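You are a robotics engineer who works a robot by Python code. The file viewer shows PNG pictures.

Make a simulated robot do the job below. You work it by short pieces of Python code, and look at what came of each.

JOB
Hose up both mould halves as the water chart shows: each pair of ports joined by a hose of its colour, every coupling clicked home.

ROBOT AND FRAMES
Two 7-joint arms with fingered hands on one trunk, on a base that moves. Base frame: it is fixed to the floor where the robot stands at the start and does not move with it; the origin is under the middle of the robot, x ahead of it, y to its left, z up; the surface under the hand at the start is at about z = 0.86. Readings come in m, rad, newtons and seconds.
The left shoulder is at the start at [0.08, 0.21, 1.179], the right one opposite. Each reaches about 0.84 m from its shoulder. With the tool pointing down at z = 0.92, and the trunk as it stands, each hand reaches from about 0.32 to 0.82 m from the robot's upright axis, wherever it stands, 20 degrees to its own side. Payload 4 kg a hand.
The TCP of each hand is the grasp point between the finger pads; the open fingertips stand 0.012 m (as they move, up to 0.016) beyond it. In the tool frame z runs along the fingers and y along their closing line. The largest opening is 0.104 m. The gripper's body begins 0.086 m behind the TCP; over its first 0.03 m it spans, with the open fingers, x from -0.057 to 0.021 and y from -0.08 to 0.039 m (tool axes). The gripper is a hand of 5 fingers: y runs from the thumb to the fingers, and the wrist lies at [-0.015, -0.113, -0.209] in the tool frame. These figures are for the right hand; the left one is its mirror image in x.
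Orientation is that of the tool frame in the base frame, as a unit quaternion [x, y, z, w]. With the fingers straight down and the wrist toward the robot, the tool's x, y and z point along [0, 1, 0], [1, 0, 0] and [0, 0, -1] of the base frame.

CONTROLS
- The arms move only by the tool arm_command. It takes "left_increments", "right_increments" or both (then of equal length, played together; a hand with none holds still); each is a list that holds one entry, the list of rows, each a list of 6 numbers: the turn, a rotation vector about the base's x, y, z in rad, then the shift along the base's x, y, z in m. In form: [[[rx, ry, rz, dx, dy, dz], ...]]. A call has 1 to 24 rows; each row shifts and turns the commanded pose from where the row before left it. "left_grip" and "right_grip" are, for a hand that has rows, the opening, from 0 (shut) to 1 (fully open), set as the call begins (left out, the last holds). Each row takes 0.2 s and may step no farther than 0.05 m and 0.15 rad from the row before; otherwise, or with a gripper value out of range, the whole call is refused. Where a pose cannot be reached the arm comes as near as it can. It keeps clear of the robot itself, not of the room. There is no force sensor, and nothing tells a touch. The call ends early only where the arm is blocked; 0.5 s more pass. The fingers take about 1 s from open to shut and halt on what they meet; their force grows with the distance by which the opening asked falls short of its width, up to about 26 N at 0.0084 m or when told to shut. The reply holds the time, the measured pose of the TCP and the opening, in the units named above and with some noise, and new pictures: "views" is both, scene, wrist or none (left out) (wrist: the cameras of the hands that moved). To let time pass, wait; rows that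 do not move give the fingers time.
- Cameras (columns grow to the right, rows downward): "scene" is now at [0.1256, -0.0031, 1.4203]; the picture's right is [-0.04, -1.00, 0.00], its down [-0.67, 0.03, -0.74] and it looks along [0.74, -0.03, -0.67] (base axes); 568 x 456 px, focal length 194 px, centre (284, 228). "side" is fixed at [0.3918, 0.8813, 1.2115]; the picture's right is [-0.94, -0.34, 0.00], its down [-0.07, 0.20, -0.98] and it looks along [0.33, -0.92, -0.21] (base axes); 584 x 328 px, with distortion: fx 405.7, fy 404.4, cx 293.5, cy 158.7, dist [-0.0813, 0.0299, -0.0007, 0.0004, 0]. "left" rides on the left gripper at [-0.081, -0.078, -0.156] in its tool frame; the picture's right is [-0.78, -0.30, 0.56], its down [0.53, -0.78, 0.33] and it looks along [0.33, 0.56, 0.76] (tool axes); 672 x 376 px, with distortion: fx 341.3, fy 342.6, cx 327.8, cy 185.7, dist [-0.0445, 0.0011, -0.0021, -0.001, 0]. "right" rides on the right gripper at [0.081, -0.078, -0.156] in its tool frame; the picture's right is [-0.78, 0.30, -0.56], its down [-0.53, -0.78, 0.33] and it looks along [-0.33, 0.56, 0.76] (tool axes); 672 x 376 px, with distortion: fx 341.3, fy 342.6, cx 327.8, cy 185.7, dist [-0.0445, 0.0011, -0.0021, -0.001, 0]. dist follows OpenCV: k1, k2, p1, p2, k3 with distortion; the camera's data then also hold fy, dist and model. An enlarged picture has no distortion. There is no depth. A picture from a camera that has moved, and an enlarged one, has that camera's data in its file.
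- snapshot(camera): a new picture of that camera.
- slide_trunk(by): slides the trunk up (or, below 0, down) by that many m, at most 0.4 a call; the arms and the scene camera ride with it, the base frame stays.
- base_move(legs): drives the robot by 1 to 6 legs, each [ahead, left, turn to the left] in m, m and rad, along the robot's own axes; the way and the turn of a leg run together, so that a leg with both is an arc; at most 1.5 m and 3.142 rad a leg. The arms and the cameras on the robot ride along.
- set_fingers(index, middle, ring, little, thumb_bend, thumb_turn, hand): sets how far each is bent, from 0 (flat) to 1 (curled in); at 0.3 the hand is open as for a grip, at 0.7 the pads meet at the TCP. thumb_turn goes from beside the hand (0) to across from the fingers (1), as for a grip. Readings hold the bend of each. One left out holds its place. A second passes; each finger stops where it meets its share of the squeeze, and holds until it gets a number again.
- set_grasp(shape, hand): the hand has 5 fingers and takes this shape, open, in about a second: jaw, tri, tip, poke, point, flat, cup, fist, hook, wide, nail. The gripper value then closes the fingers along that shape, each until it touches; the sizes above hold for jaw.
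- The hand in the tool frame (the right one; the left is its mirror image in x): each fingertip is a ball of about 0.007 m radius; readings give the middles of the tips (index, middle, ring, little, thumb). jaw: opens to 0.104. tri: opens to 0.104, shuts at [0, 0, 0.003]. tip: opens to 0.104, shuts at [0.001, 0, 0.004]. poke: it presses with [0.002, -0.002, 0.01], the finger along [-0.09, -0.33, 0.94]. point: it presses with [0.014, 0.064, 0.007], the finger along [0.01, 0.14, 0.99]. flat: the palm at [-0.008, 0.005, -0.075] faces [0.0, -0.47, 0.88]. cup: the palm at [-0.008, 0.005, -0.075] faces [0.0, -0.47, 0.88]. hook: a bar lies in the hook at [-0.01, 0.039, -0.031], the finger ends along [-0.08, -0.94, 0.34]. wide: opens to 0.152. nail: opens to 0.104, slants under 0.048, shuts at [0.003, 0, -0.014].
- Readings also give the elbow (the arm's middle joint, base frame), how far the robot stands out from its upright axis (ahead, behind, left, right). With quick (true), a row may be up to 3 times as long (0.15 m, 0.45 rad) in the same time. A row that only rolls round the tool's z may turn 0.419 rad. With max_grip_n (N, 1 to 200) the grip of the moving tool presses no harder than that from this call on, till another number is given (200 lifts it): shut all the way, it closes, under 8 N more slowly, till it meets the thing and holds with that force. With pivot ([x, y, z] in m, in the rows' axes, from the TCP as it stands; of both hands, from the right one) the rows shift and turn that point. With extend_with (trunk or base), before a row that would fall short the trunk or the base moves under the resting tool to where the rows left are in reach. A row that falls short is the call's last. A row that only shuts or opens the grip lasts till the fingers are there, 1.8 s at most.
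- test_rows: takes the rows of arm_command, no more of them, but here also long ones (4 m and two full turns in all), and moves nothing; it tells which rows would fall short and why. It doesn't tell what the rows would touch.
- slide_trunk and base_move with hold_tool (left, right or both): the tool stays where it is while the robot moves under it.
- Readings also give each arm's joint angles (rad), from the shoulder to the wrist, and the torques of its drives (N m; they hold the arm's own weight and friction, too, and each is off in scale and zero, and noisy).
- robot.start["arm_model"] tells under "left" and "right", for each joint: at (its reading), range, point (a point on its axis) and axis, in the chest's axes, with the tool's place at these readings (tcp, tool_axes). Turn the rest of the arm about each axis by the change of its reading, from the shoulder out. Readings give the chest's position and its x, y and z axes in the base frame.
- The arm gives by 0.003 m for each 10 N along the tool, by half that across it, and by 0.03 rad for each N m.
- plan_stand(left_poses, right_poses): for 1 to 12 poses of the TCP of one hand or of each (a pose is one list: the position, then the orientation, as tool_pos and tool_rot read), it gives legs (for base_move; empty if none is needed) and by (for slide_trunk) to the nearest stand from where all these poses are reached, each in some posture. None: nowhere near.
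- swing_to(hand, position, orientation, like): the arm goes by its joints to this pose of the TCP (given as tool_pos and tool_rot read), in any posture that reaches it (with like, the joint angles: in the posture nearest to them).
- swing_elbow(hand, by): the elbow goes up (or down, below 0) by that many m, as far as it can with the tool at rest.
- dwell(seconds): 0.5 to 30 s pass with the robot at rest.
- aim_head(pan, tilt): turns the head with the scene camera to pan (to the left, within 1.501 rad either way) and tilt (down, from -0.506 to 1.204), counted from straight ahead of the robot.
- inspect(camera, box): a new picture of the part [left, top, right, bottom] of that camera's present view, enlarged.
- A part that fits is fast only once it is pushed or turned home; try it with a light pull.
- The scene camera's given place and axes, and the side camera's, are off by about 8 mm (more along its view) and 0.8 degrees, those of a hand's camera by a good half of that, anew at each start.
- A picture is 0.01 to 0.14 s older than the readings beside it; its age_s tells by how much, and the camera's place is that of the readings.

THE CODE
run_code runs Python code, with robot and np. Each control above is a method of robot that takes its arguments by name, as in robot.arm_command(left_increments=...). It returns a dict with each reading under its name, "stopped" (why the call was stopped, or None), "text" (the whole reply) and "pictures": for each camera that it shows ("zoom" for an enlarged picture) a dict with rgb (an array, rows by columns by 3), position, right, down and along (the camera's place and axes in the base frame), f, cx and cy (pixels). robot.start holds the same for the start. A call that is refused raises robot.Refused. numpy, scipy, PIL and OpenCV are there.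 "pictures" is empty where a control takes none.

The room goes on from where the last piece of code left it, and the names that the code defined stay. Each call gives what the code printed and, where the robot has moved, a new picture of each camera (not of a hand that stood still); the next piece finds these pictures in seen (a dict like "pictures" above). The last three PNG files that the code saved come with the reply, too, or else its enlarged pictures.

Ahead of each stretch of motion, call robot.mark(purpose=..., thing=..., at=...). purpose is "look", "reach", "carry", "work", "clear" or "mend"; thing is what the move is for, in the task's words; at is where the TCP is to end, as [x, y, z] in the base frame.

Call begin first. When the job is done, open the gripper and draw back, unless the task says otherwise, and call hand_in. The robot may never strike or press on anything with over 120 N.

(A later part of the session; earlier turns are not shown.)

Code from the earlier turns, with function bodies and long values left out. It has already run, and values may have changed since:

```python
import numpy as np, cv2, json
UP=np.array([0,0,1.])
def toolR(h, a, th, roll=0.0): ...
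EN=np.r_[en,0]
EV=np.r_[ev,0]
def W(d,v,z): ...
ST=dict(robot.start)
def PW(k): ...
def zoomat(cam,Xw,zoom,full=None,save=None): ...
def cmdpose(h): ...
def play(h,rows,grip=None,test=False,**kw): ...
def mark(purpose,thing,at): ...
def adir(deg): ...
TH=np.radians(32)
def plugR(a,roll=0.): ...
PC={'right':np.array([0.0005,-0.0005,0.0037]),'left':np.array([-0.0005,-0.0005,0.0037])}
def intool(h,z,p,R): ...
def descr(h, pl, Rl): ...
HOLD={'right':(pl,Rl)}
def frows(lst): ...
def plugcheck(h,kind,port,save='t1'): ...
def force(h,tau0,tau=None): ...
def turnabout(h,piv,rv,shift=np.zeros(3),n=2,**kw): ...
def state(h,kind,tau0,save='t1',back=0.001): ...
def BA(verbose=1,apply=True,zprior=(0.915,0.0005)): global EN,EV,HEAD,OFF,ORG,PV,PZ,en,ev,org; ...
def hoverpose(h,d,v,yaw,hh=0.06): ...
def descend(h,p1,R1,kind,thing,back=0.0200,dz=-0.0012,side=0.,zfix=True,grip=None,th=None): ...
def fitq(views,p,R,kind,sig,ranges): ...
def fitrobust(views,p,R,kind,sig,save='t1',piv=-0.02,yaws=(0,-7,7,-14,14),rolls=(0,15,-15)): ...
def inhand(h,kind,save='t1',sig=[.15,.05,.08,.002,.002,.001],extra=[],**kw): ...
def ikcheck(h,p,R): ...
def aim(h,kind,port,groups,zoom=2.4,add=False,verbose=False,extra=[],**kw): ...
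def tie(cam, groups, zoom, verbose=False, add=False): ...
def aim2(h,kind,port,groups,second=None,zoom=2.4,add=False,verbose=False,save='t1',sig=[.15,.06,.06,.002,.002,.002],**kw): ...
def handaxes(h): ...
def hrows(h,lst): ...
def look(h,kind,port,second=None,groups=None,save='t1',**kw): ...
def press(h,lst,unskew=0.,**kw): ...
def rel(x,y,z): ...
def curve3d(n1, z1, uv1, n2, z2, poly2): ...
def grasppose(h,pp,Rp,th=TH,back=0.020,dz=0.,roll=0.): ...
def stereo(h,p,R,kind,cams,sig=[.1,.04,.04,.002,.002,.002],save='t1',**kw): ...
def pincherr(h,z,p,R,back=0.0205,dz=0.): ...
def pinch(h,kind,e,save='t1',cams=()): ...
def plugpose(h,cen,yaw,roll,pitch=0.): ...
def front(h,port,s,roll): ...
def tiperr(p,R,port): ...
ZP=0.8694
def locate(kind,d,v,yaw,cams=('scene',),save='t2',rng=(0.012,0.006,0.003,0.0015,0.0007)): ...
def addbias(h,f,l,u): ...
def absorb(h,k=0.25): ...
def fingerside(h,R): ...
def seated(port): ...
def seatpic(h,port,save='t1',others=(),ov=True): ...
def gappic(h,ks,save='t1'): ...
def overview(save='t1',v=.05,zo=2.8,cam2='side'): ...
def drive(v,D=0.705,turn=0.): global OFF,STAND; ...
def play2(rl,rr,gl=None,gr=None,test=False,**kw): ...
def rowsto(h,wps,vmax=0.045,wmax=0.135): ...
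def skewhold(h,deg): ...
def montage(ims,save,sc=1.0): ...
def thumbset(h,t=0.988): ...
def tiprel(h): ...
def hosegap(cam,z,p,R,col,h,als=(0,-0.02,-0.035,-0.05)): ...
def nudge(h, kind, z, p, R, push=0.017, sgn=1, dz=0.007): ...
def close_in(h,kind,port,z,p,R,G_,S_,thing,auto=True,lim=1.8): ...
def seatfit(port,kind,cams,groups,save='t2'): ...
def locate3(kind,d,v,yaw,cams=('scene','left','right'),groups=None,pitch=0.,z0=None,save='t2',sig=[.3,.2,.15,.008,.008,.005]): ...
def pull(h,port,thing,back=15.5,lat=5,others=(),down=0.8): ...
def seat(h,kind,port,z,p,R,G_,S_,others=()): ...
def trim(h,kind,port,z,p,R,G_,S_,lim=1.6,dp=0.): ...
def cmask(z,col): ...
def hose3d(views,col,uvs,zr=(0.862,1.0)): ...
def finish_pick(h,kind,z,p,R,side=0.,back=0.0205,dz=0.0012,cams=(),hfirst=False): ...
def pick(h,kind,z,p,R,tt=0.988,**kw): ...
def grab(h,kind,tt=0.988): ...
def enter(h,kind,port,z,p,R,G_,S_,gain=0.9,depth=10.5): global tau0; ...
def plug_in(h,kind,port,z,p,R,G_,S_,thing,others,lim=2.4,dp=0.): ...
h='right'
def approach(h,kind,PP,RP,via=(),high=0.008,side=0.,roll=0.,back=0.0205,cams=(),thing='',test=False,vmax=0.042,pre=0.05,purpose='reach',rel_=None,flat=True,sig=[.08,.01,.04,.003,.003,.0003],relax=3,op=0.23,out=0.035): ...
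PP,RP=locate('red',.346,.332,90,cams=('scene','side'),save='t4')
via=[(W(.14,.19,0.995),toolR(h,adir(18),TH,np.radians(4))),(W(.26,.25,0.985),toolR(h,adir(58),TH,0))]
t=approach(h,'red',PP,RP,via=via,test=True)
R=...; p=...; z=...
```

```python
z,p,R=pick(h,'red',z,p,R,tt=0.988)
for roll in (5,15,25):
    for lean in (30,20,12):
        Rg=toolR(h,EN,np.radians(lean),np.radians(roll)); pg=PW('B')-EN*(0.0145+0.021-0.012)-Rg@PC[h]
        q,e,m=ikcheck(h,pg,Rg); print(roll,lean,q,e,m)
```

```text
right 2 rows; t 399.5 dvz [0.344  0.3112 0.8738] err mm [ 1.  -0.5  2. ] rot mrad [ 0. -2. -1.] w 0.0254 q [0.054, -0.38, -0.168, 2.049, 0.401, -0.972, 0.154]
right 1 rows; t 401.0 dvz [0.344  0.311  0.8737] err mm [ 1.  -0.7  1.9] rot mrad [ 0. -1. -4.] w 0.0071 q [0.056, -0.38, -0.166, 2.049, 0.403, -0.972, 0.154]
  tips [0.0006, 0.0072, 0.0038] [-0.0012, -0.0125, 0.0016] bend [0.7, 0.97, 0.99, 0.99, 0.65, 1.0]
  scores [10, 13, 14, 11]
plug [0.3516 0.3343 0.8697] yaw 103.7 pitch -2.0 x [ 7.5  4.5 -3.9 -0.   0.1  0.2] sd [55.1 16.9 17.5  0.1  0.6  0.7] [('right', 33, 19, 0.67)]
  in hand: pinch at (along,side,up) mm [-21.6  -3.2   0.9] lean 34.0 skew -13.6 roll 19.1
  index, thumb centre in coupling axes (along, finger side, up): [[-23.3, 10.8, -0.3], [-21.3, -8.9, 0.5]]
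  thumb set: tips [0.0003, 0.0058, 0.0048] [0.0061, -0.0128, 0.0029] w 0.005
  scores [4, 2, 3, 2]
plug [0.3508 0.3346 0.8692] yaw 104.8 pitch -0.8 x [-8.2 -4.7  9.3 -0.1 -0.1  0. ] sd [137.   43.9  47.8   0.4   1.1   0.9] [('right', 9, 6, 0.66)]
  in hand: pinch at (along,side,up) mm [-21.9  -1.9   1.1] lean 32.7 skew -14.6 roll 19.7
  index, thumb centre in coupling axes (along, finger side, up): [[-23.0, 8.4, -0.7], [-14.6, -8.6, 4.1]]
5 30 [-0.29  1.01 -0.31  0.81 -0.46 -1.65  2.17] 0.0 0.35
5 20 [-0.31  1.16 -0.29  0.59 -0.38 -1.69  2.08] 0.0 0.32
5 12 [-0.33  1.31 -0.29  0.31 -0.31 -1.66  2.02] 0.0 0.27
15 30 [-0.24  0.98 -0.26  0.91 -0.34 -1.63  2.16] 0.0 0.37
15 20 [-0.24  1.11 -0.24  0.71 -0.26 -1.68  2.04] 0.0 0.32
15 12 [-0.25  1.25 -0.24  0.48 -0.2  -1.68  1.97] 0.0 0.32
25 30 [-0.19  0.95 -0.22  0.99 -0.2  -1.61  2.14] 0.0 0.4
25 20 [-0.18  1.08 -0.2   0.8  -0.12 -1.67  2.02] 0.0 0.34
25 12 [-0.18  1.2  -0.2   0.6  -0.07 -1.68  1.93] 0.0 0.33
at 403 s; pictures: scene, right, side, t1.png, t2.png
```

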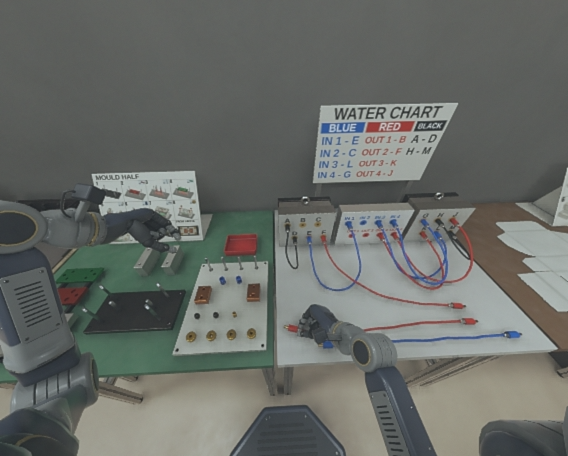

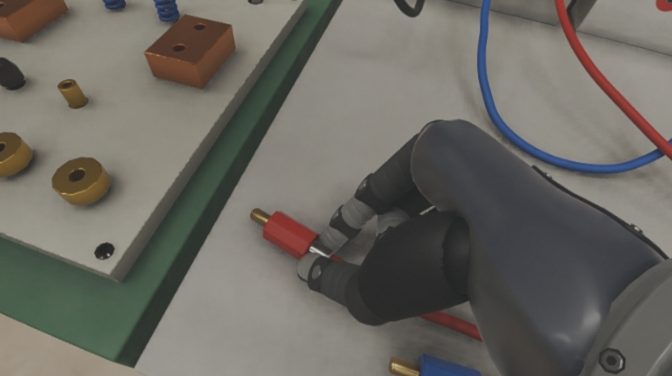

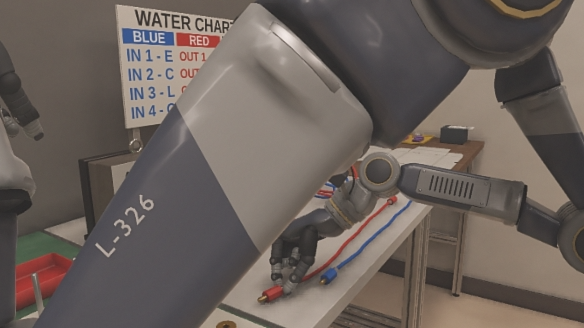

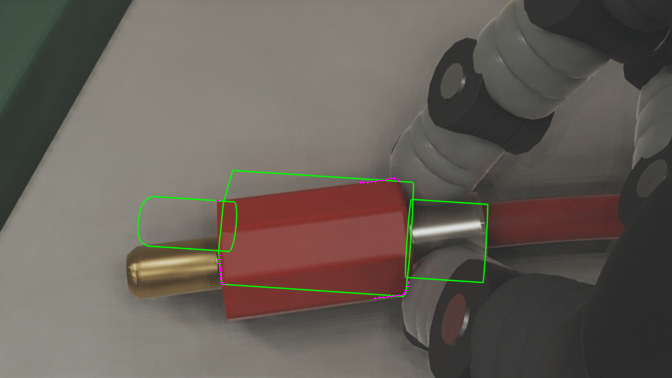

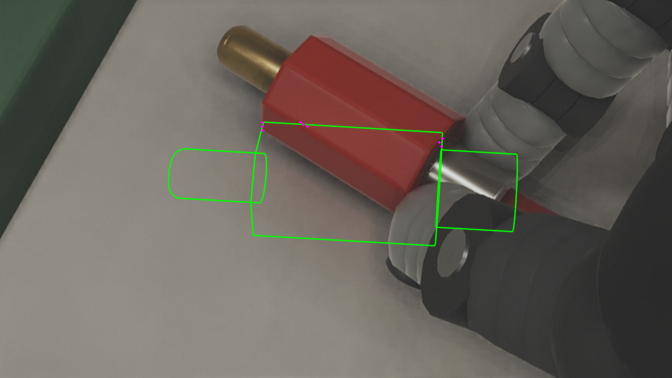

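```python
p0=W(.341,.334,ZP); z=zoomat(h,p0,3.6)
p,R=fitrobust([(h,z),('side',zoomat('side',p0,6))],p0,plugR(adir(78)),'red',[.3,.05,.2,.005,.005,.002],save='t1',yaws=(0,-7,7,-14,14))
HOLD[h]=intool(h,z,p,R); descr(h,*HOLD[h]); tiprel(h)
print(ST[h+'_fingertips'])
print({k:v for k,v in ST.items() if 'bend' in k or 'finger' in k})
```

```text
  scores [108, 85, 125, 122]
plug [0.3404 0.3364 0.8689] yaw 74.9 pitch -0.9 x [ 0.3  0.1 -0.   0.  -0.  -0. ] sd [14.8  5.4  3.9  0.1  0.1  0.1] [('right', 152, 147, 0.17), ('side', 96, 61, 0.38)]
  in hand: pinch at (along,side,up) mm [-22.3  -3.    1.1] lean 32.8 skew 15.3 roll 9.0
  index, thumb centre in coupling axes (along, finger side, up): [[-20.2, 9.1, -0.4], [-21.4, -9.9, 4.3]]
[[0.0003, 0.0058, 0.0048], [-0.0075, -0.0014, -0.0577], [-0.025, -0.0059, -0.0646], [-0.0376, -0.0065, -0.0697], [0.0061, -0.0128, 0.0029]]
{'left_bend': [0.6, 0.93, 0.95, 0.96, 0.6, 1.0], 'left_fingertips': [[-0.0007, 0.0186, 0.0043], [0.0085, -0.0043, -0.0484], [0.0246, -0.0073, -0.0554], [0.0361, -0.0082, -0.0618], [-0.0004, -0.0203, 0.0029]], 'right_bend': [0.69, 1.0, 1.0, 1.0, 0.66, 0.99], 'right_fingertips': [[0.0003, 0.0058, 0.0048], [-0.0075, -0.0014, -0.0577], [-0.025, -0.0059, -0.0646], [-0.0376, -0.0065, -0.0697], [0.0061, -0.0128, 0.0029]]}
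at 403 s; pictures: t1.png
```

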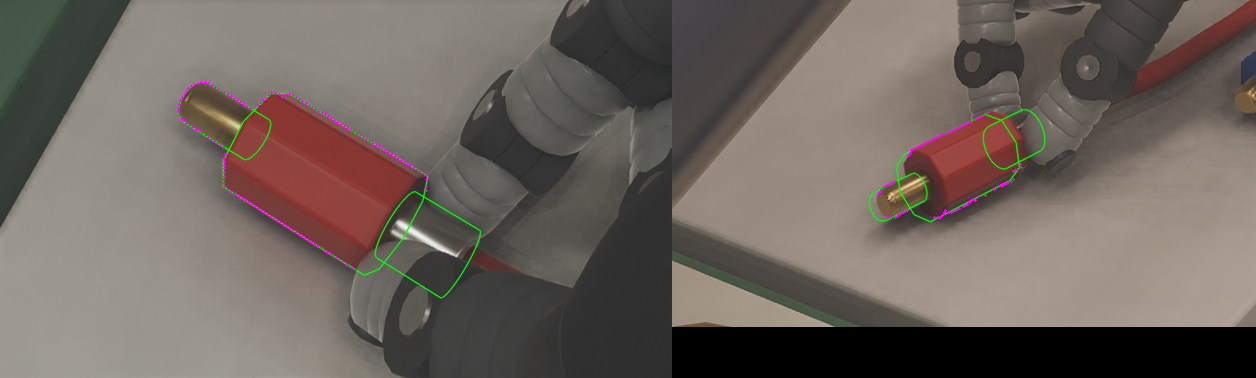

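```python
H0=HOLD[h]
w=[plugpose(h,W(.332,.338,.915),73,6,2),
   plugpose(h,W(.295,.335,.975),58,8)]
HOLD[h]=skewhold(h,-5); descr(h,*HOLD[h])
w+=[plugpose(h,W(.225,.31,1.005),32,13),
   plugpose(h,W(.145,.283,1.003),11,17),
   plugpose(h,W(.085,.273,.99),2,18),
   front(h,'B',0.022,18)]
rows=rowsto(h,w,0.03,0.135); print(len(rows))
rr=np.array(rows).tolist()
t=robot.test_rows(right_increments=[rr+[[0,0,0,*(EN*0.047)]]]); print(t['text'][:400])
for x in w: print(ikcheck(h,*x))
```

```text
in hand: pinch at (along,side,up) mm [-22.6  -2.8   1.1] lean 32.8 skew 10.3 roll 9.2
15
every row is in reach
right fingertips at the last pose, as now bent (base frame): [[0.909, 0.223, 0.984], [0.866, 0.219, 1.029], [0.848, 0.224, 1.026], [0.835, 0.226, 1.023], [0.913, 0.24, 0.993]]
(array([ 0.08, -0.23, -0.17,  2.11,  0.42, -1.22,  0.33]), np.float64(0.0), np.float64(0.45))
(array([ 0.11, -0.02, -0.38,  2.22,  0.12, -1.45,  0.82]), np.float64(0.0), np.float64(0.35))
(array([ 0.07,  0.29, -0.54,  2.09, -0.18, -1.72,  1.51]), np.float64(0.0), np.float64(0.28))
(array([-0.03,  0.5 , -0.46,  1.8 , -0.24, -1.77,  1.86]), np.float64(0.0), np.float64(0.24))
(array([-0.1 ,  0.63, -0.37,  1.53, -0.28, -1.69,  2.  ]), np.float64(0.0), np.float64(0.31))
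(array([-0.14,  0.71, -0.33,  1.36, -0.29, -1.62,  2.03]), np.float64(0.0), np.float64(0.38))
at 403 s; pictures: scene, side
```

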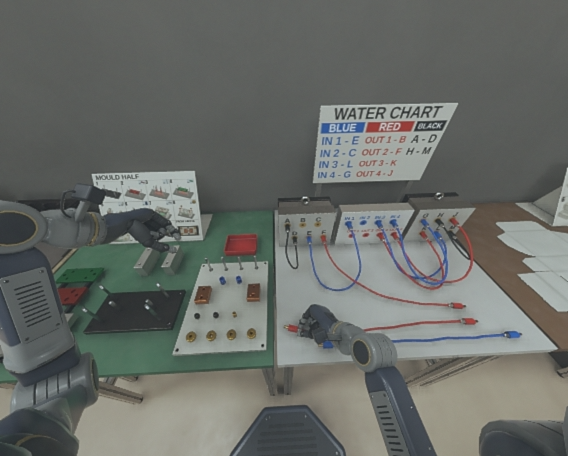

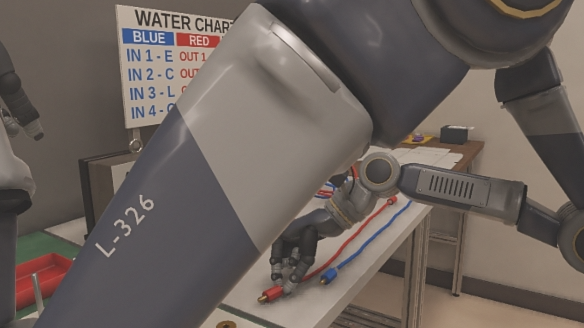

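```python
mark('carry','red hose coupling to port B',w[-1][0])
play(h,rows); absorb(h)
G_=[['B'],['C']]; S_=[('left',[['B','C']],3.5)]
z,p,R=aim2(h,'red','B',G_,S_,yaws=(0,-6,6,-12,12,-18),sig=[.15,.12,.08,.002,.002,.002]); tiprel(h)
overview('ov')
```

```text
right 15 rows; t 406.1 dvz [0.0746 0.2686 0.9876] err mm [-0.1  1.3  0.2] rot mrad [ 3. -4.  3.] w 0.005 q [-0.175, 0.689, -0.264, 1.389, -0.323, -1.625, 2.002]
  tie right ['B', 'C'] shift [ 0.3 -1.9  0.3] rot [-0.  0. -0.] res 0.0
  tie left ['B', 'C'] shift [ 0.6 -0.2  0.8] rot [ 0.1 -0.  -0.1] res 0.1
  scores [114, 114, 113, 115]
plug [0.0483 0.2712 0.9872] yaw -4.3 pitch 1.6 x [ 5.9 -0.1  0.2 -0.  -0.  -0. ] sd [19.2  4.   3.2  0.1  0.   0.1] [('right', 153, 147, 0.26), ('left', 127, 125, 0.19)]
  in hand: pinch at (along,side,up) mm [-22.5  -3.3   0.7] lean 30.0 skew 14.2 roll 6.9
  TIP - PORT (fwd,left,up) mm [-20.81  -2.93   2.67]
  index, thumb centre in coupling axes (along, finger side, up): [[-20.6, 9.4, -0.7], [-20.3, -8.7, 4.2]]
at 406 s; pictures: scene, right, side, t1.png, ov.png
```

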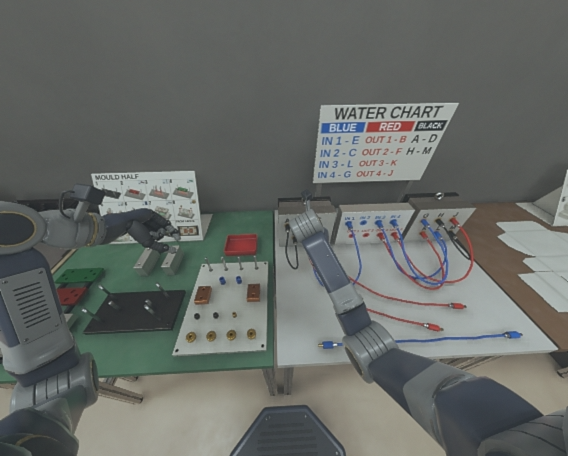

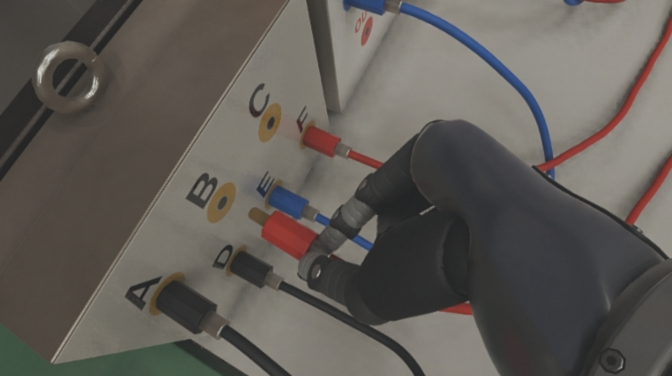

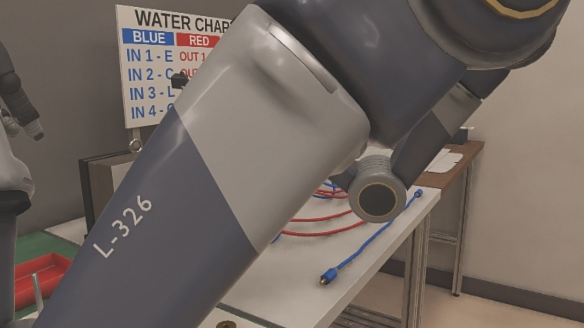

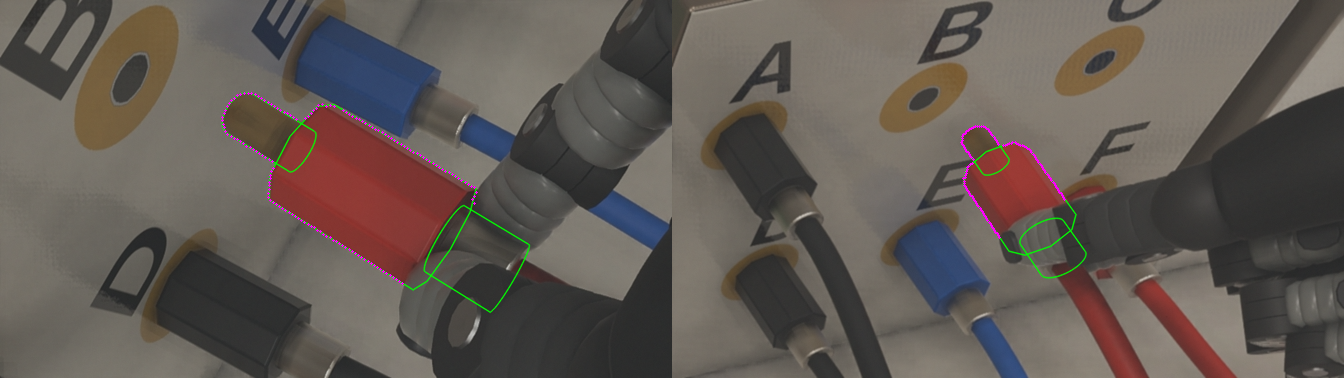

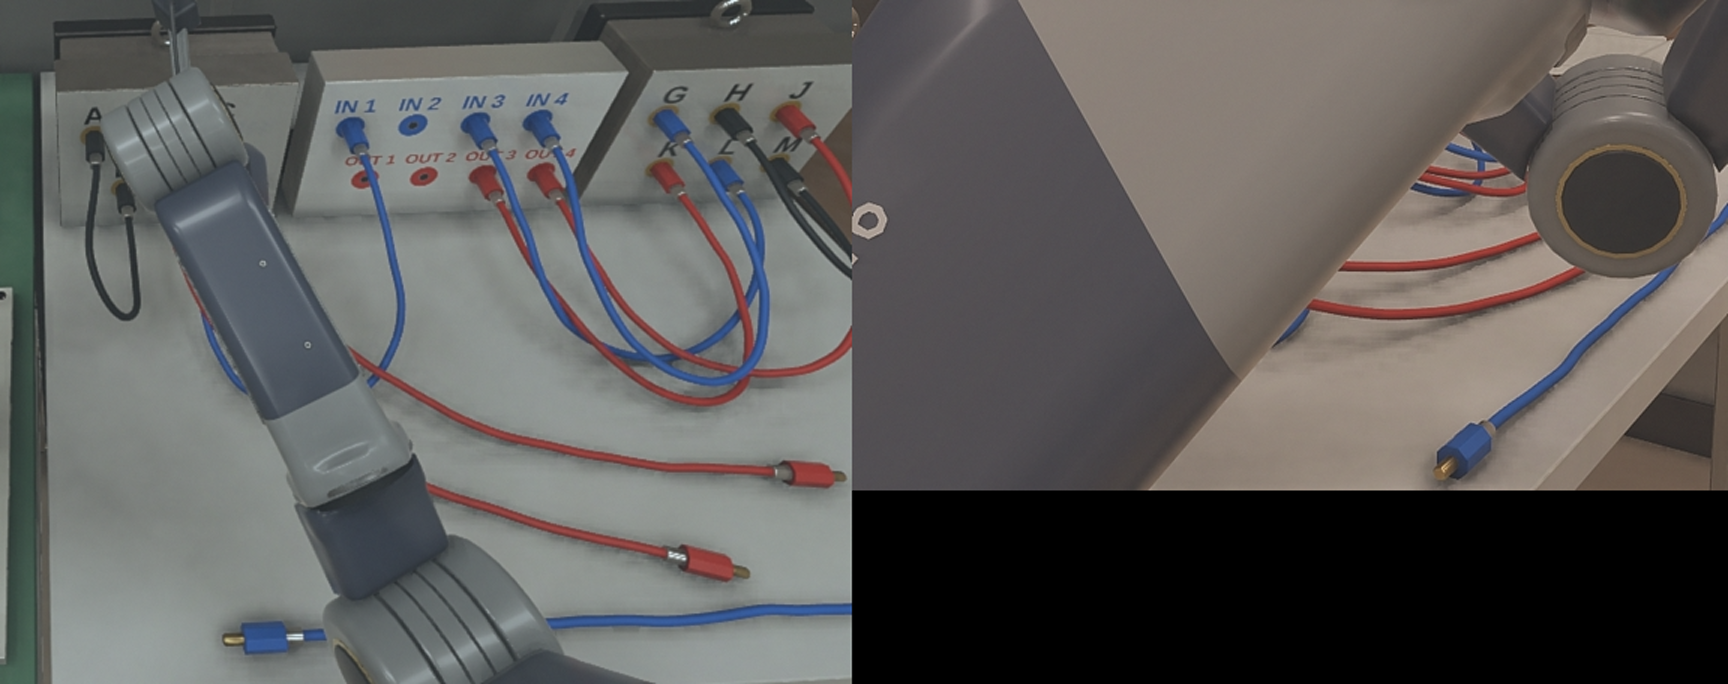

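```python
z,p,R=plug_in(h,'red','B',z,p,R,G_,S_,'red hose coupling',('left',),dp=-1.5)
```

```text
right 3 rows; t 407.1 dvz [0.0568 0.2658 0.9887] err mm [ 0.3 -0.9  2.4] rot mrad [-2.  5.  1.] w 0.0049 q [-0.152, 0.764, -0.243, 1.293, -0.251, -1.611, 1.895]
  tie right ['B', 'C'] shift [-0.9  0.4  1.4] rot [ 0.1 -0.  -0.5] res 0.3
  tie left ['B', 'C'] shift [0.6 0.  1.1] rot [-0.1  0.  -0.2] res 0.2
  scores [126, 126, 126, 126]
plug [0.0311 0.2705 0.9864] yaw -0.6 pitch -1.4 x [-1.5  0.4 -0.2 -0.  -0.   0. ] sd [14.7  4.2  3.3  0.   0.   0.1] [('right', 155, 151, 0.16), ('left', 115, 114, 0.18)]
  in hand: pinch at (along,side,up) mm [-22.2  -3.7   0.1] lean 29.3 skew 14.5 roll 8.1
  TIP - PORT (fwd,left,up) mm [-3.56 -1.9   0.44]
  index, thumb centre in coupling axes (along, finger side, up): [[-20.3, 9.7, -1.5], [-20.1, -8.4, 3.3]]
right 4 rows; t 408.3 dvz [0.0445 0.2669 0.9856] err mm [-1.5 -1.4  0.4] rot mrad [-2.  8. -0.] w 0.0047 q [-0.152, 0.78, -0.243, 1.239, -0.253, -1.55, 1.899]
  F fwd,thumbward,handward 7.0 0.8 1.0 idx [0.0003, 0.0058, 0.0048] thumb [0.0064, -0.0131, 0.0035]
  tie right ['B', 'C'] shift [-1.   0.5  1.8] rot [-0.3  0.1  0.5] res 0.3
  tie left ['B', 'C'] shift [0.7 0.2 0.3] rot [-0.2  0.1  0.4] res 0.3
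  scores [108, 108, 108, 108]
plug [0.0195 0.2718 0.9843] yaw 0.3 pitch 1.6 x [-0.2 -1.9  1.2  0.  -0.  -0. ] sd [12.6  7.   5.2  0.1  0.   0.1] [('right', 126, 118, 0.09), ('left', 106, 89, 0.26)]
  in hand: pinch at (along,side,up) mm [-20.7  -4.4  -0.8] lean 27.8 skew 13.6 roll 9.3
  TIP - PORT (fwd,left,up) mm [ 8.03 -0.17 -0.17]
  rear is off (thumbward,handward) deg -0.8 -1.4
  index, thumb centre in coupling axes (along, finger side, up): [[-18.9, 10.2, -2.6], [-18.7, -9.3, 1.4]]
  press [13.5  5.4  0.7]
right 5 rows; t 409.7 dvz [0.0384 0.27   0.9883] err mm [-8.9 -3.2  0.7] rot mrad [-2. 18. -7.] w 0.0049 q [-0.164, 0.822, -0.236, 1.175, -0.251, -1.541, 1.908]
  F fwd,thumbward,handward 21.7 5.0 -1.1 idx [0.0013, 0.0085, 0.0058] thumb [0.0044, -0.0104, 0.0027]
at 410 s; pictures: scene, right, side, t1.png, t2.png
```

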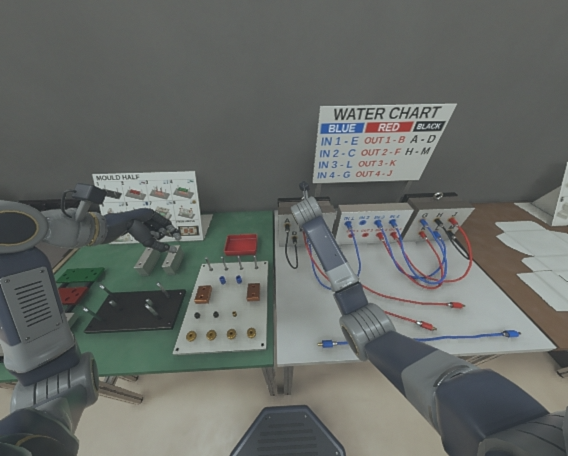

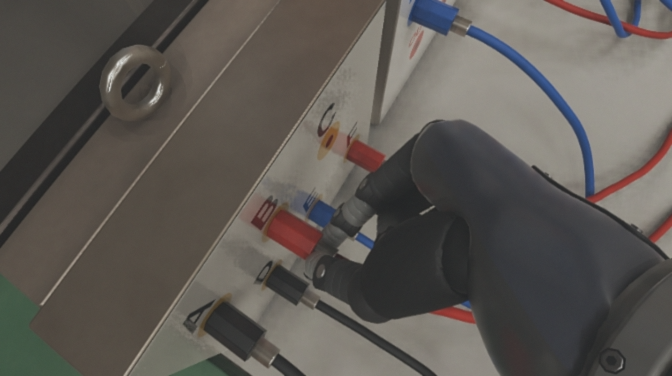

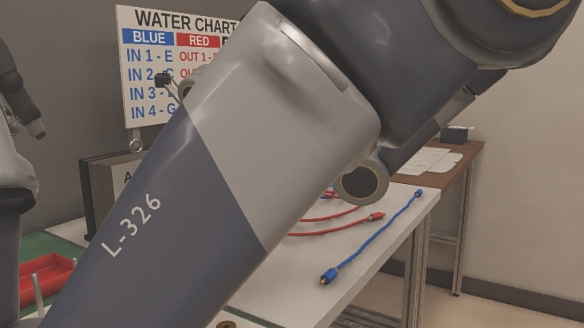

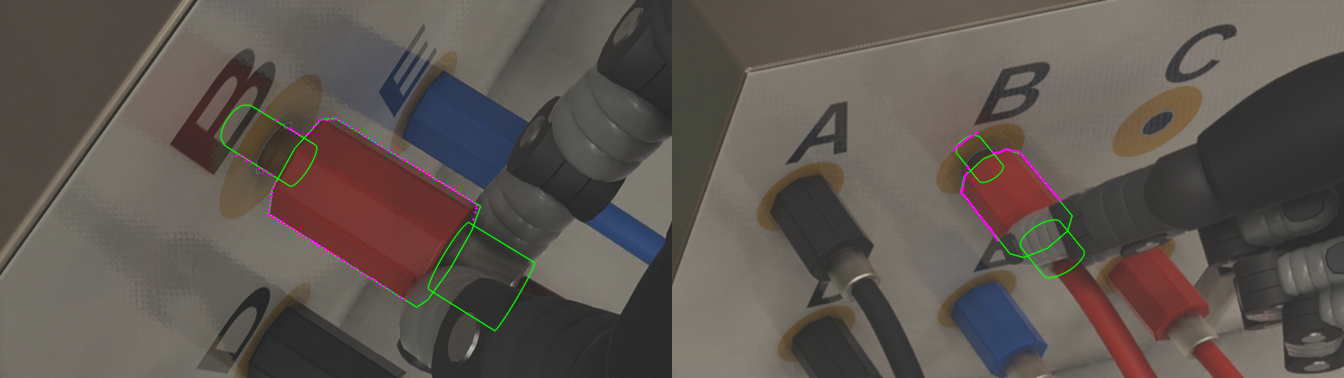

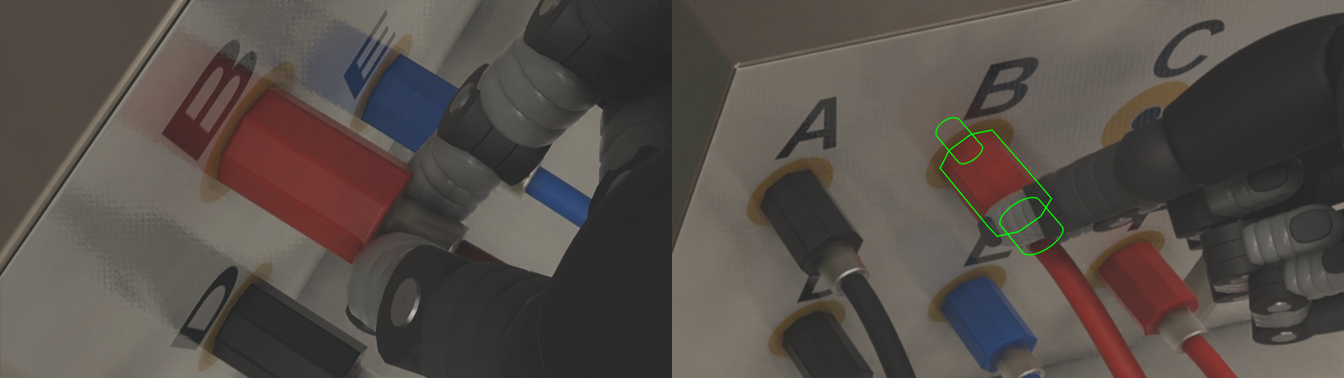

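```python
pull(h,'B','red hose coupling in port B',back=15.5,lat=5.4,others=('left',),down=1.3)
seatfit('B','red',['right','left'],[['C']],save='t3')
PP,RP=locate('blue',.391,.24,90,cams=('scene','side'),save='t4')
via=[(W(.16,.265,1.03),toolR(h,adir(28),TH,np.radians(10))),(W(.29,.235,1.0),toolR(h,adir(62),TH,0))]
t=approach(h,'blue',PP,RP,via=via,test=True)
```

```text
right 3 rows; t 410.8 dvz [0.0401 0.2694 0.9868] err mm [4.9 0.8 2.1] rot mrad [-1. -2. -4.] w 0.0051 q [-0.159, 0.782, -0.239, 1.241, -0.26, -1.546, 1.906]
  F fwd,thumbward,handward -8.3 -0.6 0.2 idx [0.0011, 0.0105, 0.0053] thumb [0.0057, -0.0099, 0.0018]
  tie right ['C'] shift [ 0.3 -0.2  0.2] rot [0. 0. 0.] res 0.0
  tie left ['C'] shift [-0.6 -0.4 -0.1] rot [0. 0. 0.] res 0.0
  scores [87, 88, 91, 89, 88]
plug [0.0141 0.2729 0.9845] yaw 0.9 pitch 1.1 x [ 3.2  9.2 -0.7  0.1 -0.  -0.2] sd [5.3 7.2 2.1 0.1 0.  0.1] [('right', 119, 102, 0.18), ('left', 89, 44, 1.02)]
   B gap to the face mm 0.22
plug [0.3897 0.2383 0.8685] yaw 89.7 pitch 0.1 x [ 8.8 -1.7 -5.6 -1.7 -1.3 -0.9] sd [19.   4.2  5.2  0.2  0.1  0.1] [('scene', 111, 71, 0.92), ('side', 128, 79, 0.58)]
(array([ 0.17, -0.52,  0.2 ,  2.14,  0.81, -1.17, -0.27]), np.float64(0.0), np.float64(0.42))
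14 every row is in reach
right fingertips at the last pose, as now bent (base frame): [[0.552, 0.257, 0.878], [0.532, 0.22, 0.926], [0.524, 0.203, 0.923], [0.521, 0.19, 0.921], [0.533, 0.263, 0.882]]
at 411 s; pictures: scene, right, left, side, t1.png, t3.png, t4.png
```

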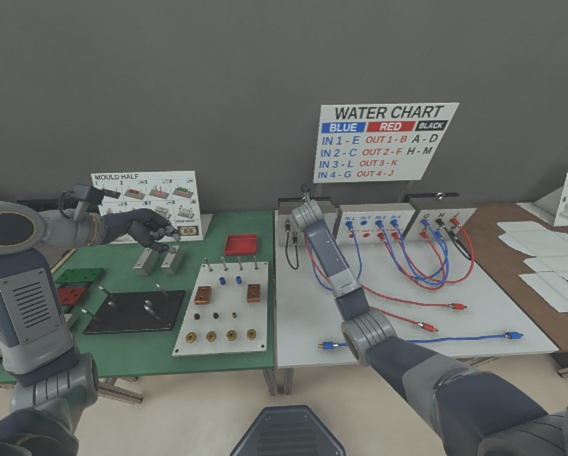

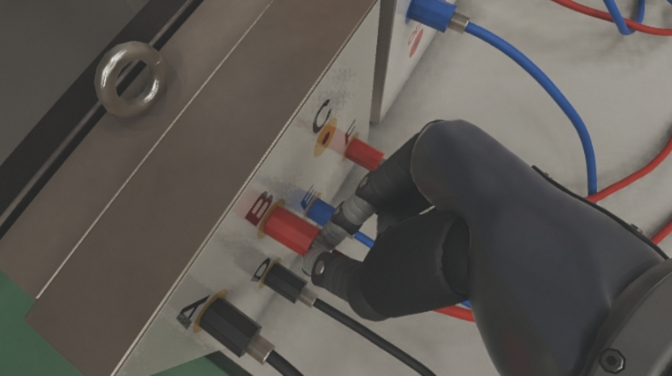

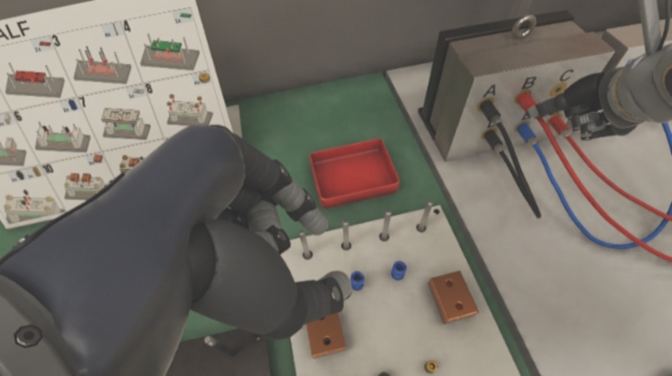

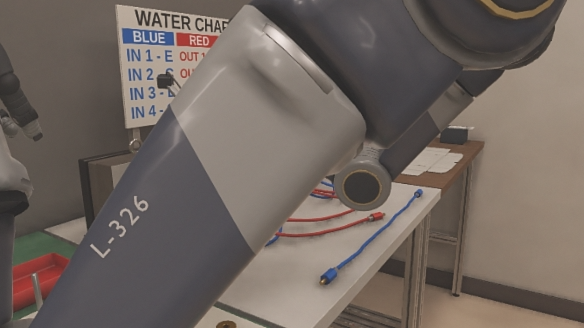

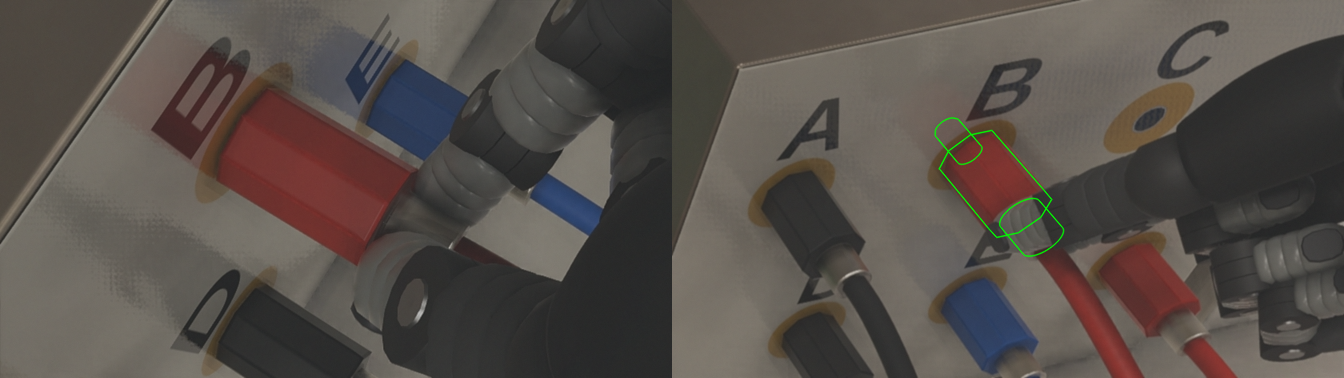

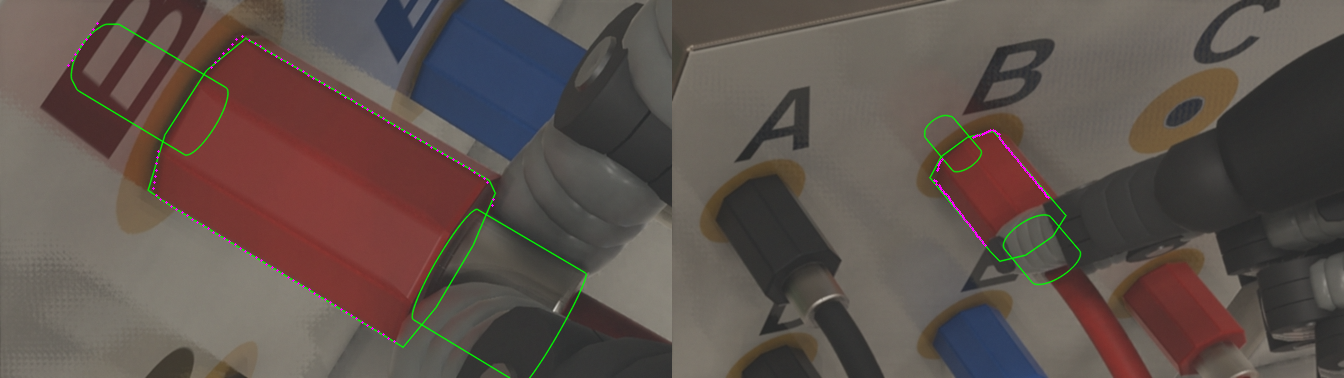

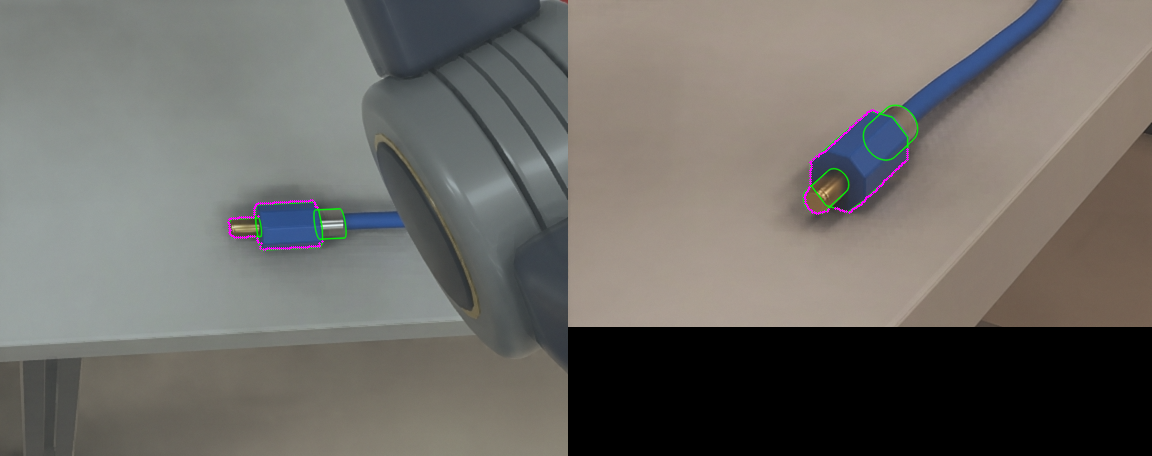

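```python
z,p,R=approach(h,'blue',PP,RP,via=via,thing='left coupling of the last blue hose',rel_='red hose coupling in port B',cams=('side',))
overview('ov')
```

```text
(array([ 0.17, -0.52,  0.2 ,  2.14,  0.81, -1.17, -0.27]), np.float64(0.0), np.float64(0.42))
right 2 rows; t 411.7 dvz [0.0404 0.2685 0.9842] err mm [ 1.6 -0.1 -0.5] rot mrad [-3.  4. -3.] w 0.0264 q [-0.157, 0.785, -0.237, 1.229, -0.257, -1.541, 1.902]
right 14 rows; t 415.0 dvz [0.3921 0.2135 0.8834] err mm [-2.7 -1.9  2.8] rot mrad [-3.  2. -3.] w 0.0254 q [0.356, -0.51, 0.098, 2.155, 0.782, -1.251, -0.339]
  scores [134, 136]
plug [0.3884 0.2393 0.869 ] yaw 89.9 pitch 0.0 x [ 3.3  1.3 -0.5 -0.   0.   0.1] sd [38.1  6.2  3.1  0.1  0.1  0.1] [('right', 165, 148, 0.13), ('side', 20, 9, 1.26)]
  in hand: pinch at (along,side,up) mm [-24.1   2.3  12.6] lean 31.7 skew -0.4 roll 0.2
pinch err [  2.3   3.6 -11.4] [0.0003, 0.0188, 0.0042] [-0.0001, -0.0201, 0.0032]
at 415 s; pictures: scene, right, side, t1.png, ov.png
```

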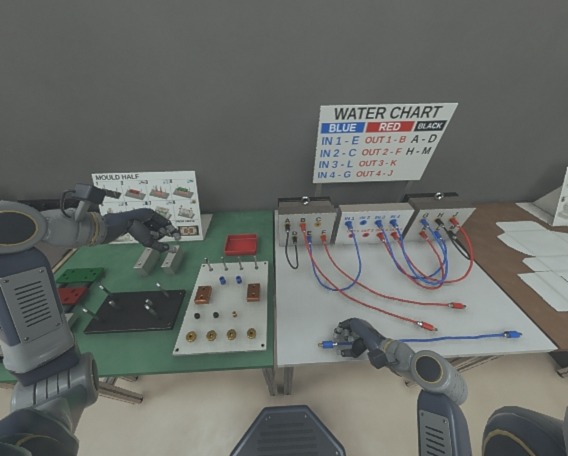

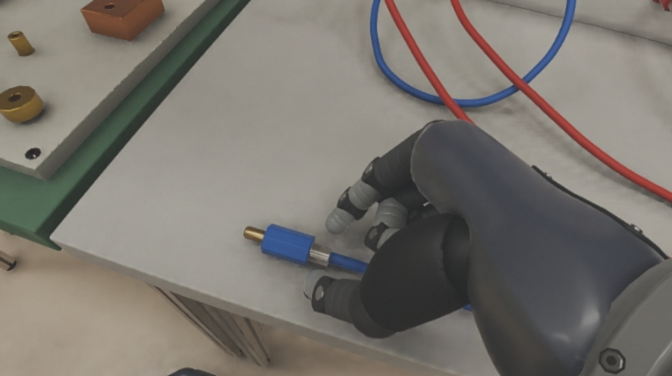

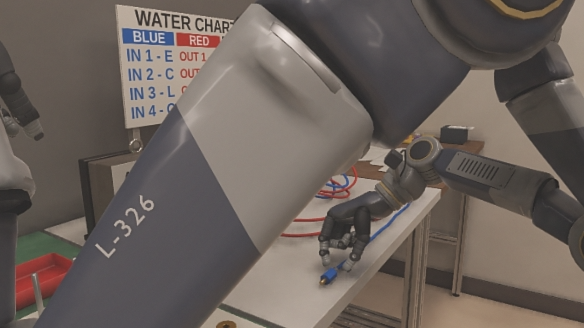

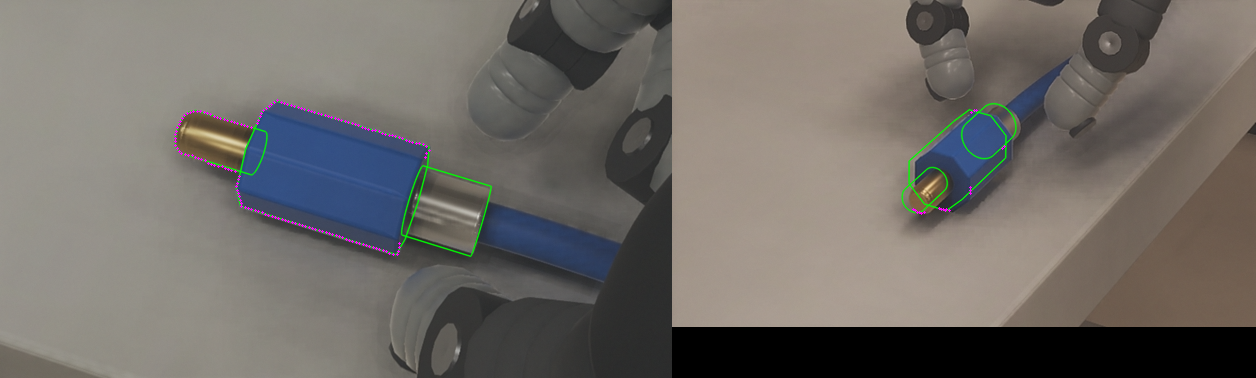

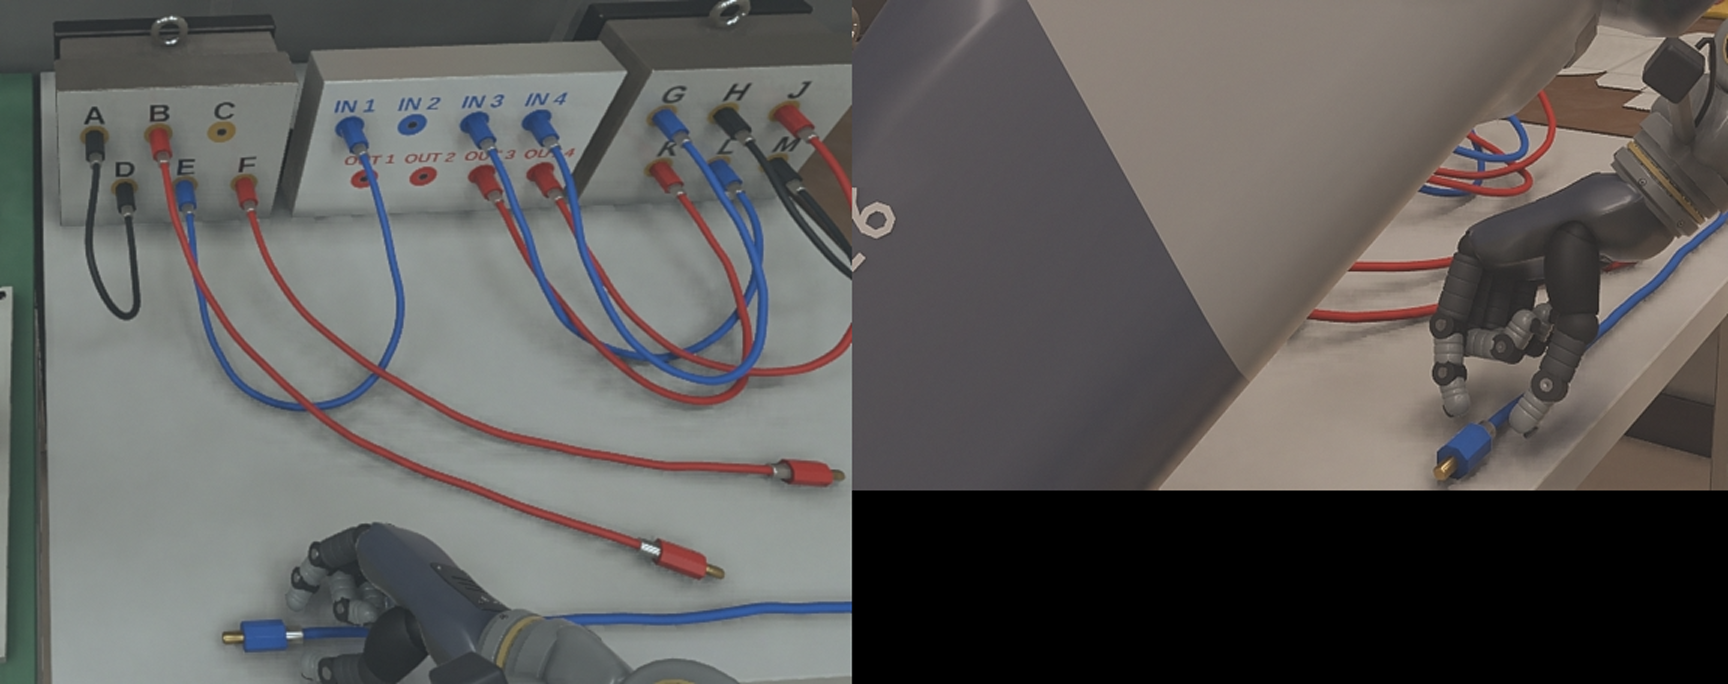

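```python
z,p,R=pick(h,'blue',z,p,R,tt=0.989)
w=[plugpose(h,W(.383,.255,.912),88,0,2),
   plugpose(h,W(.345,.29,.965),68,2),
   plugpose(h,W(.26,.29,1.0),36,8),
   plugpose(h,W(.16,.245,1.008),8,14),
   plugpose(h,W(.09,.216,.992),0,16),
   front(h,'C',0.021,16)]
rows=rowsto(h,w,0.032,0.135); print(len(rows))
rr=np.array(rows).tolist()
t=robot.test_rows(right_increments=[rr+[[0,0,0,*(EN*0.047)]]]); print(t['text'][:400])
for x in w: print(ikcheck(h,*x))
```

```text
right 2 rows; t 415.7 dvz [0.3872 0.2178 0.872 ] err mm [ 0.4 -1.   2.8] rot mrad [-2.  2. -3.] w 0.0256 q [0.349, -0.504, 0.073, 2.117, 0.768, -1.206, -0.342]
right 1 rows; t 416.4 dvz [0.387  0.218  0.8721] err mm [ 0.5 -0.7  2.9] rot mrad [-1.  0. -3.] w 0.0117 q [0.349, -0.506, 0.073, 2.117, 0.77, -1.204, -0.346]
  tips [0.0006, 0.0117, 0.004] [0.0012, -0.0158, 0.0034] bend [0.65, 0.93, 0.95, 0.96, 0.63, 1.0]
  scores [124, 135, 128, 128]
plug [0.3873 0.2376 0.8689] yaw 89.2 pitch 0.2 x [-19.3  -1.5   0.4   0.1  -0.1  -0.2] sd [48.3  8.3  4.   0.1  0.2  0.4] [('right', 159, 154, 0.14)]
  in hand: pinch at (along,side,up) mm [-19.3  -1.4   1.5] lean 31.6 skew 0.3 roll 0.1
  index, thumb centre in coupling axes (along, finger side, up): [[-19.0, 13.6, 1.3], [-19.0, -13.9, 2.1]]
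  ODD GAP 0.027513087794720538
17
every row is in reach
right fingertips at the last pose, as now bent (base frame): [[0.899, 0.159, 0.983], [0.865, 0.171, 1.024], [0.848, 0.178, 1.024], [0.836, 0.182, 1.024], [0.904, 0.184, 0.992]]
(array([ 0.31, -0.47,  0.04,  2.24,  0.71, -1.27, -0.15]), np.float64(0.0), np.float64(0.33))
(array([ 0.41, -0.43, -0.54,  2.4 , -0.04, -1.25,  0.57]), np.float64(0.0), np.float64(0.16))
(array([ 0.41,  0.31, -1.05,  2.18, -0.29, -1.87,  1.69]), np.float64(0.0), np.float64(0.14))
(array([ 0.1 ,  0.6 , -0.65,  1.78, -0.24, -1.99,  2.05]), np.float64(0.0), np.float64(0.01))
(array([ 0.04,  0.71, -0.49,  1.49, -0.24, -1.85,  2.11]), np.float64(0.0), np.float64(0.16))
(array([-0.01,  0.79, -0.42,  1.3 , -0.24, -1.74,  2.1 ]), np.float64(0.0), np.float64(0.27))
at 416 s; pictures: scene, right, side, t1.png
```

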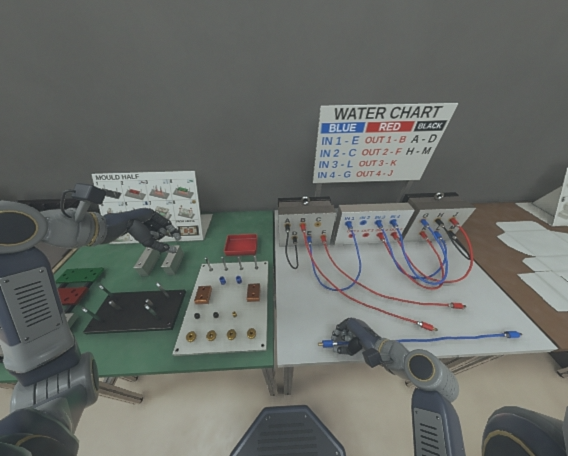

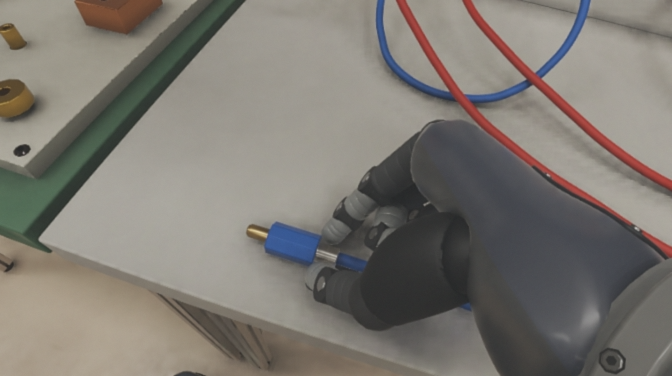

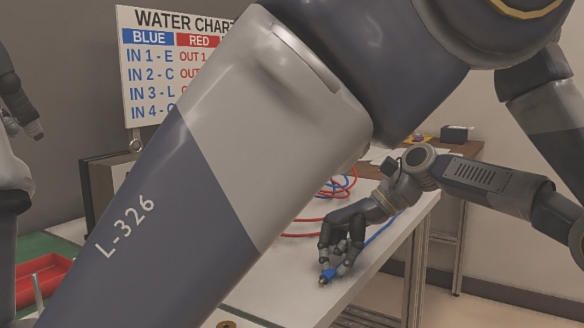

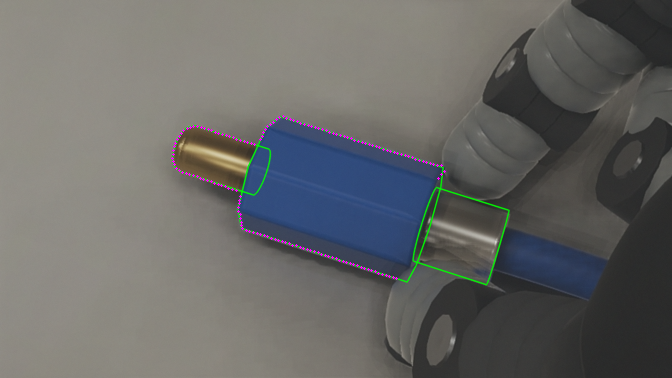

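```python
print((np.array([EN,EV,UP])@pincherr(h,z,p,R,0.0220,0.0008)*1000).round(1))
```

```text
[-1.5 -2.6 -0.7]
at 416 s; pictures: none, as the robot has not moved
```

```python
e=pincherr(h,z,p,R,0.0220,0.0008); e=e-fingerside(h,R)*(e@fingerside(h,R))*0.6
mark('mend','left coupling of the last blue hose',cmdpose(h)[0]+e)
play(h,[[0]*6,[0,0,0,*e]],grip=0.2)
z,p,R=stereo(h,p,R,'blue',[],sig=[.08,.01,.04,.003,.003,.0003],yaws=(0,-3,3))
print((np.array([EN,EV,UP])@pincherr(h,z,p,R,0.0210,0.0008)*1000).round(1))
```

```text
right 2 rows; t 417.5 dvz [0.3859 0.2157 0.8714] err mm [ 2.3 -0.4  2.9] rot mrad [-2.  2. -3.] w 0.024 q [0.351, -0.501, 0.082, 2.112, 0.775, -1.211, -0.351]
  scores [130, 131]
plug [0.3885 0.2396 0.8686] yaw 89.7 pitch -0.2 x [-2.7  0.6 -0.3  0.  -0.  -0. ] sd [24.9  6.4  3.7  0.1  0.1  0.3] [('right', 165, 154, 0.22)]
  in hand: pinch at (along,side,up) mm [-21.8  -1.3  -0.4] lean 31.9 skew -0.1 roll 4.3
[-1.3  0.8  1.3]
at 418 s; pictures: scene, right, side, t1.png
```

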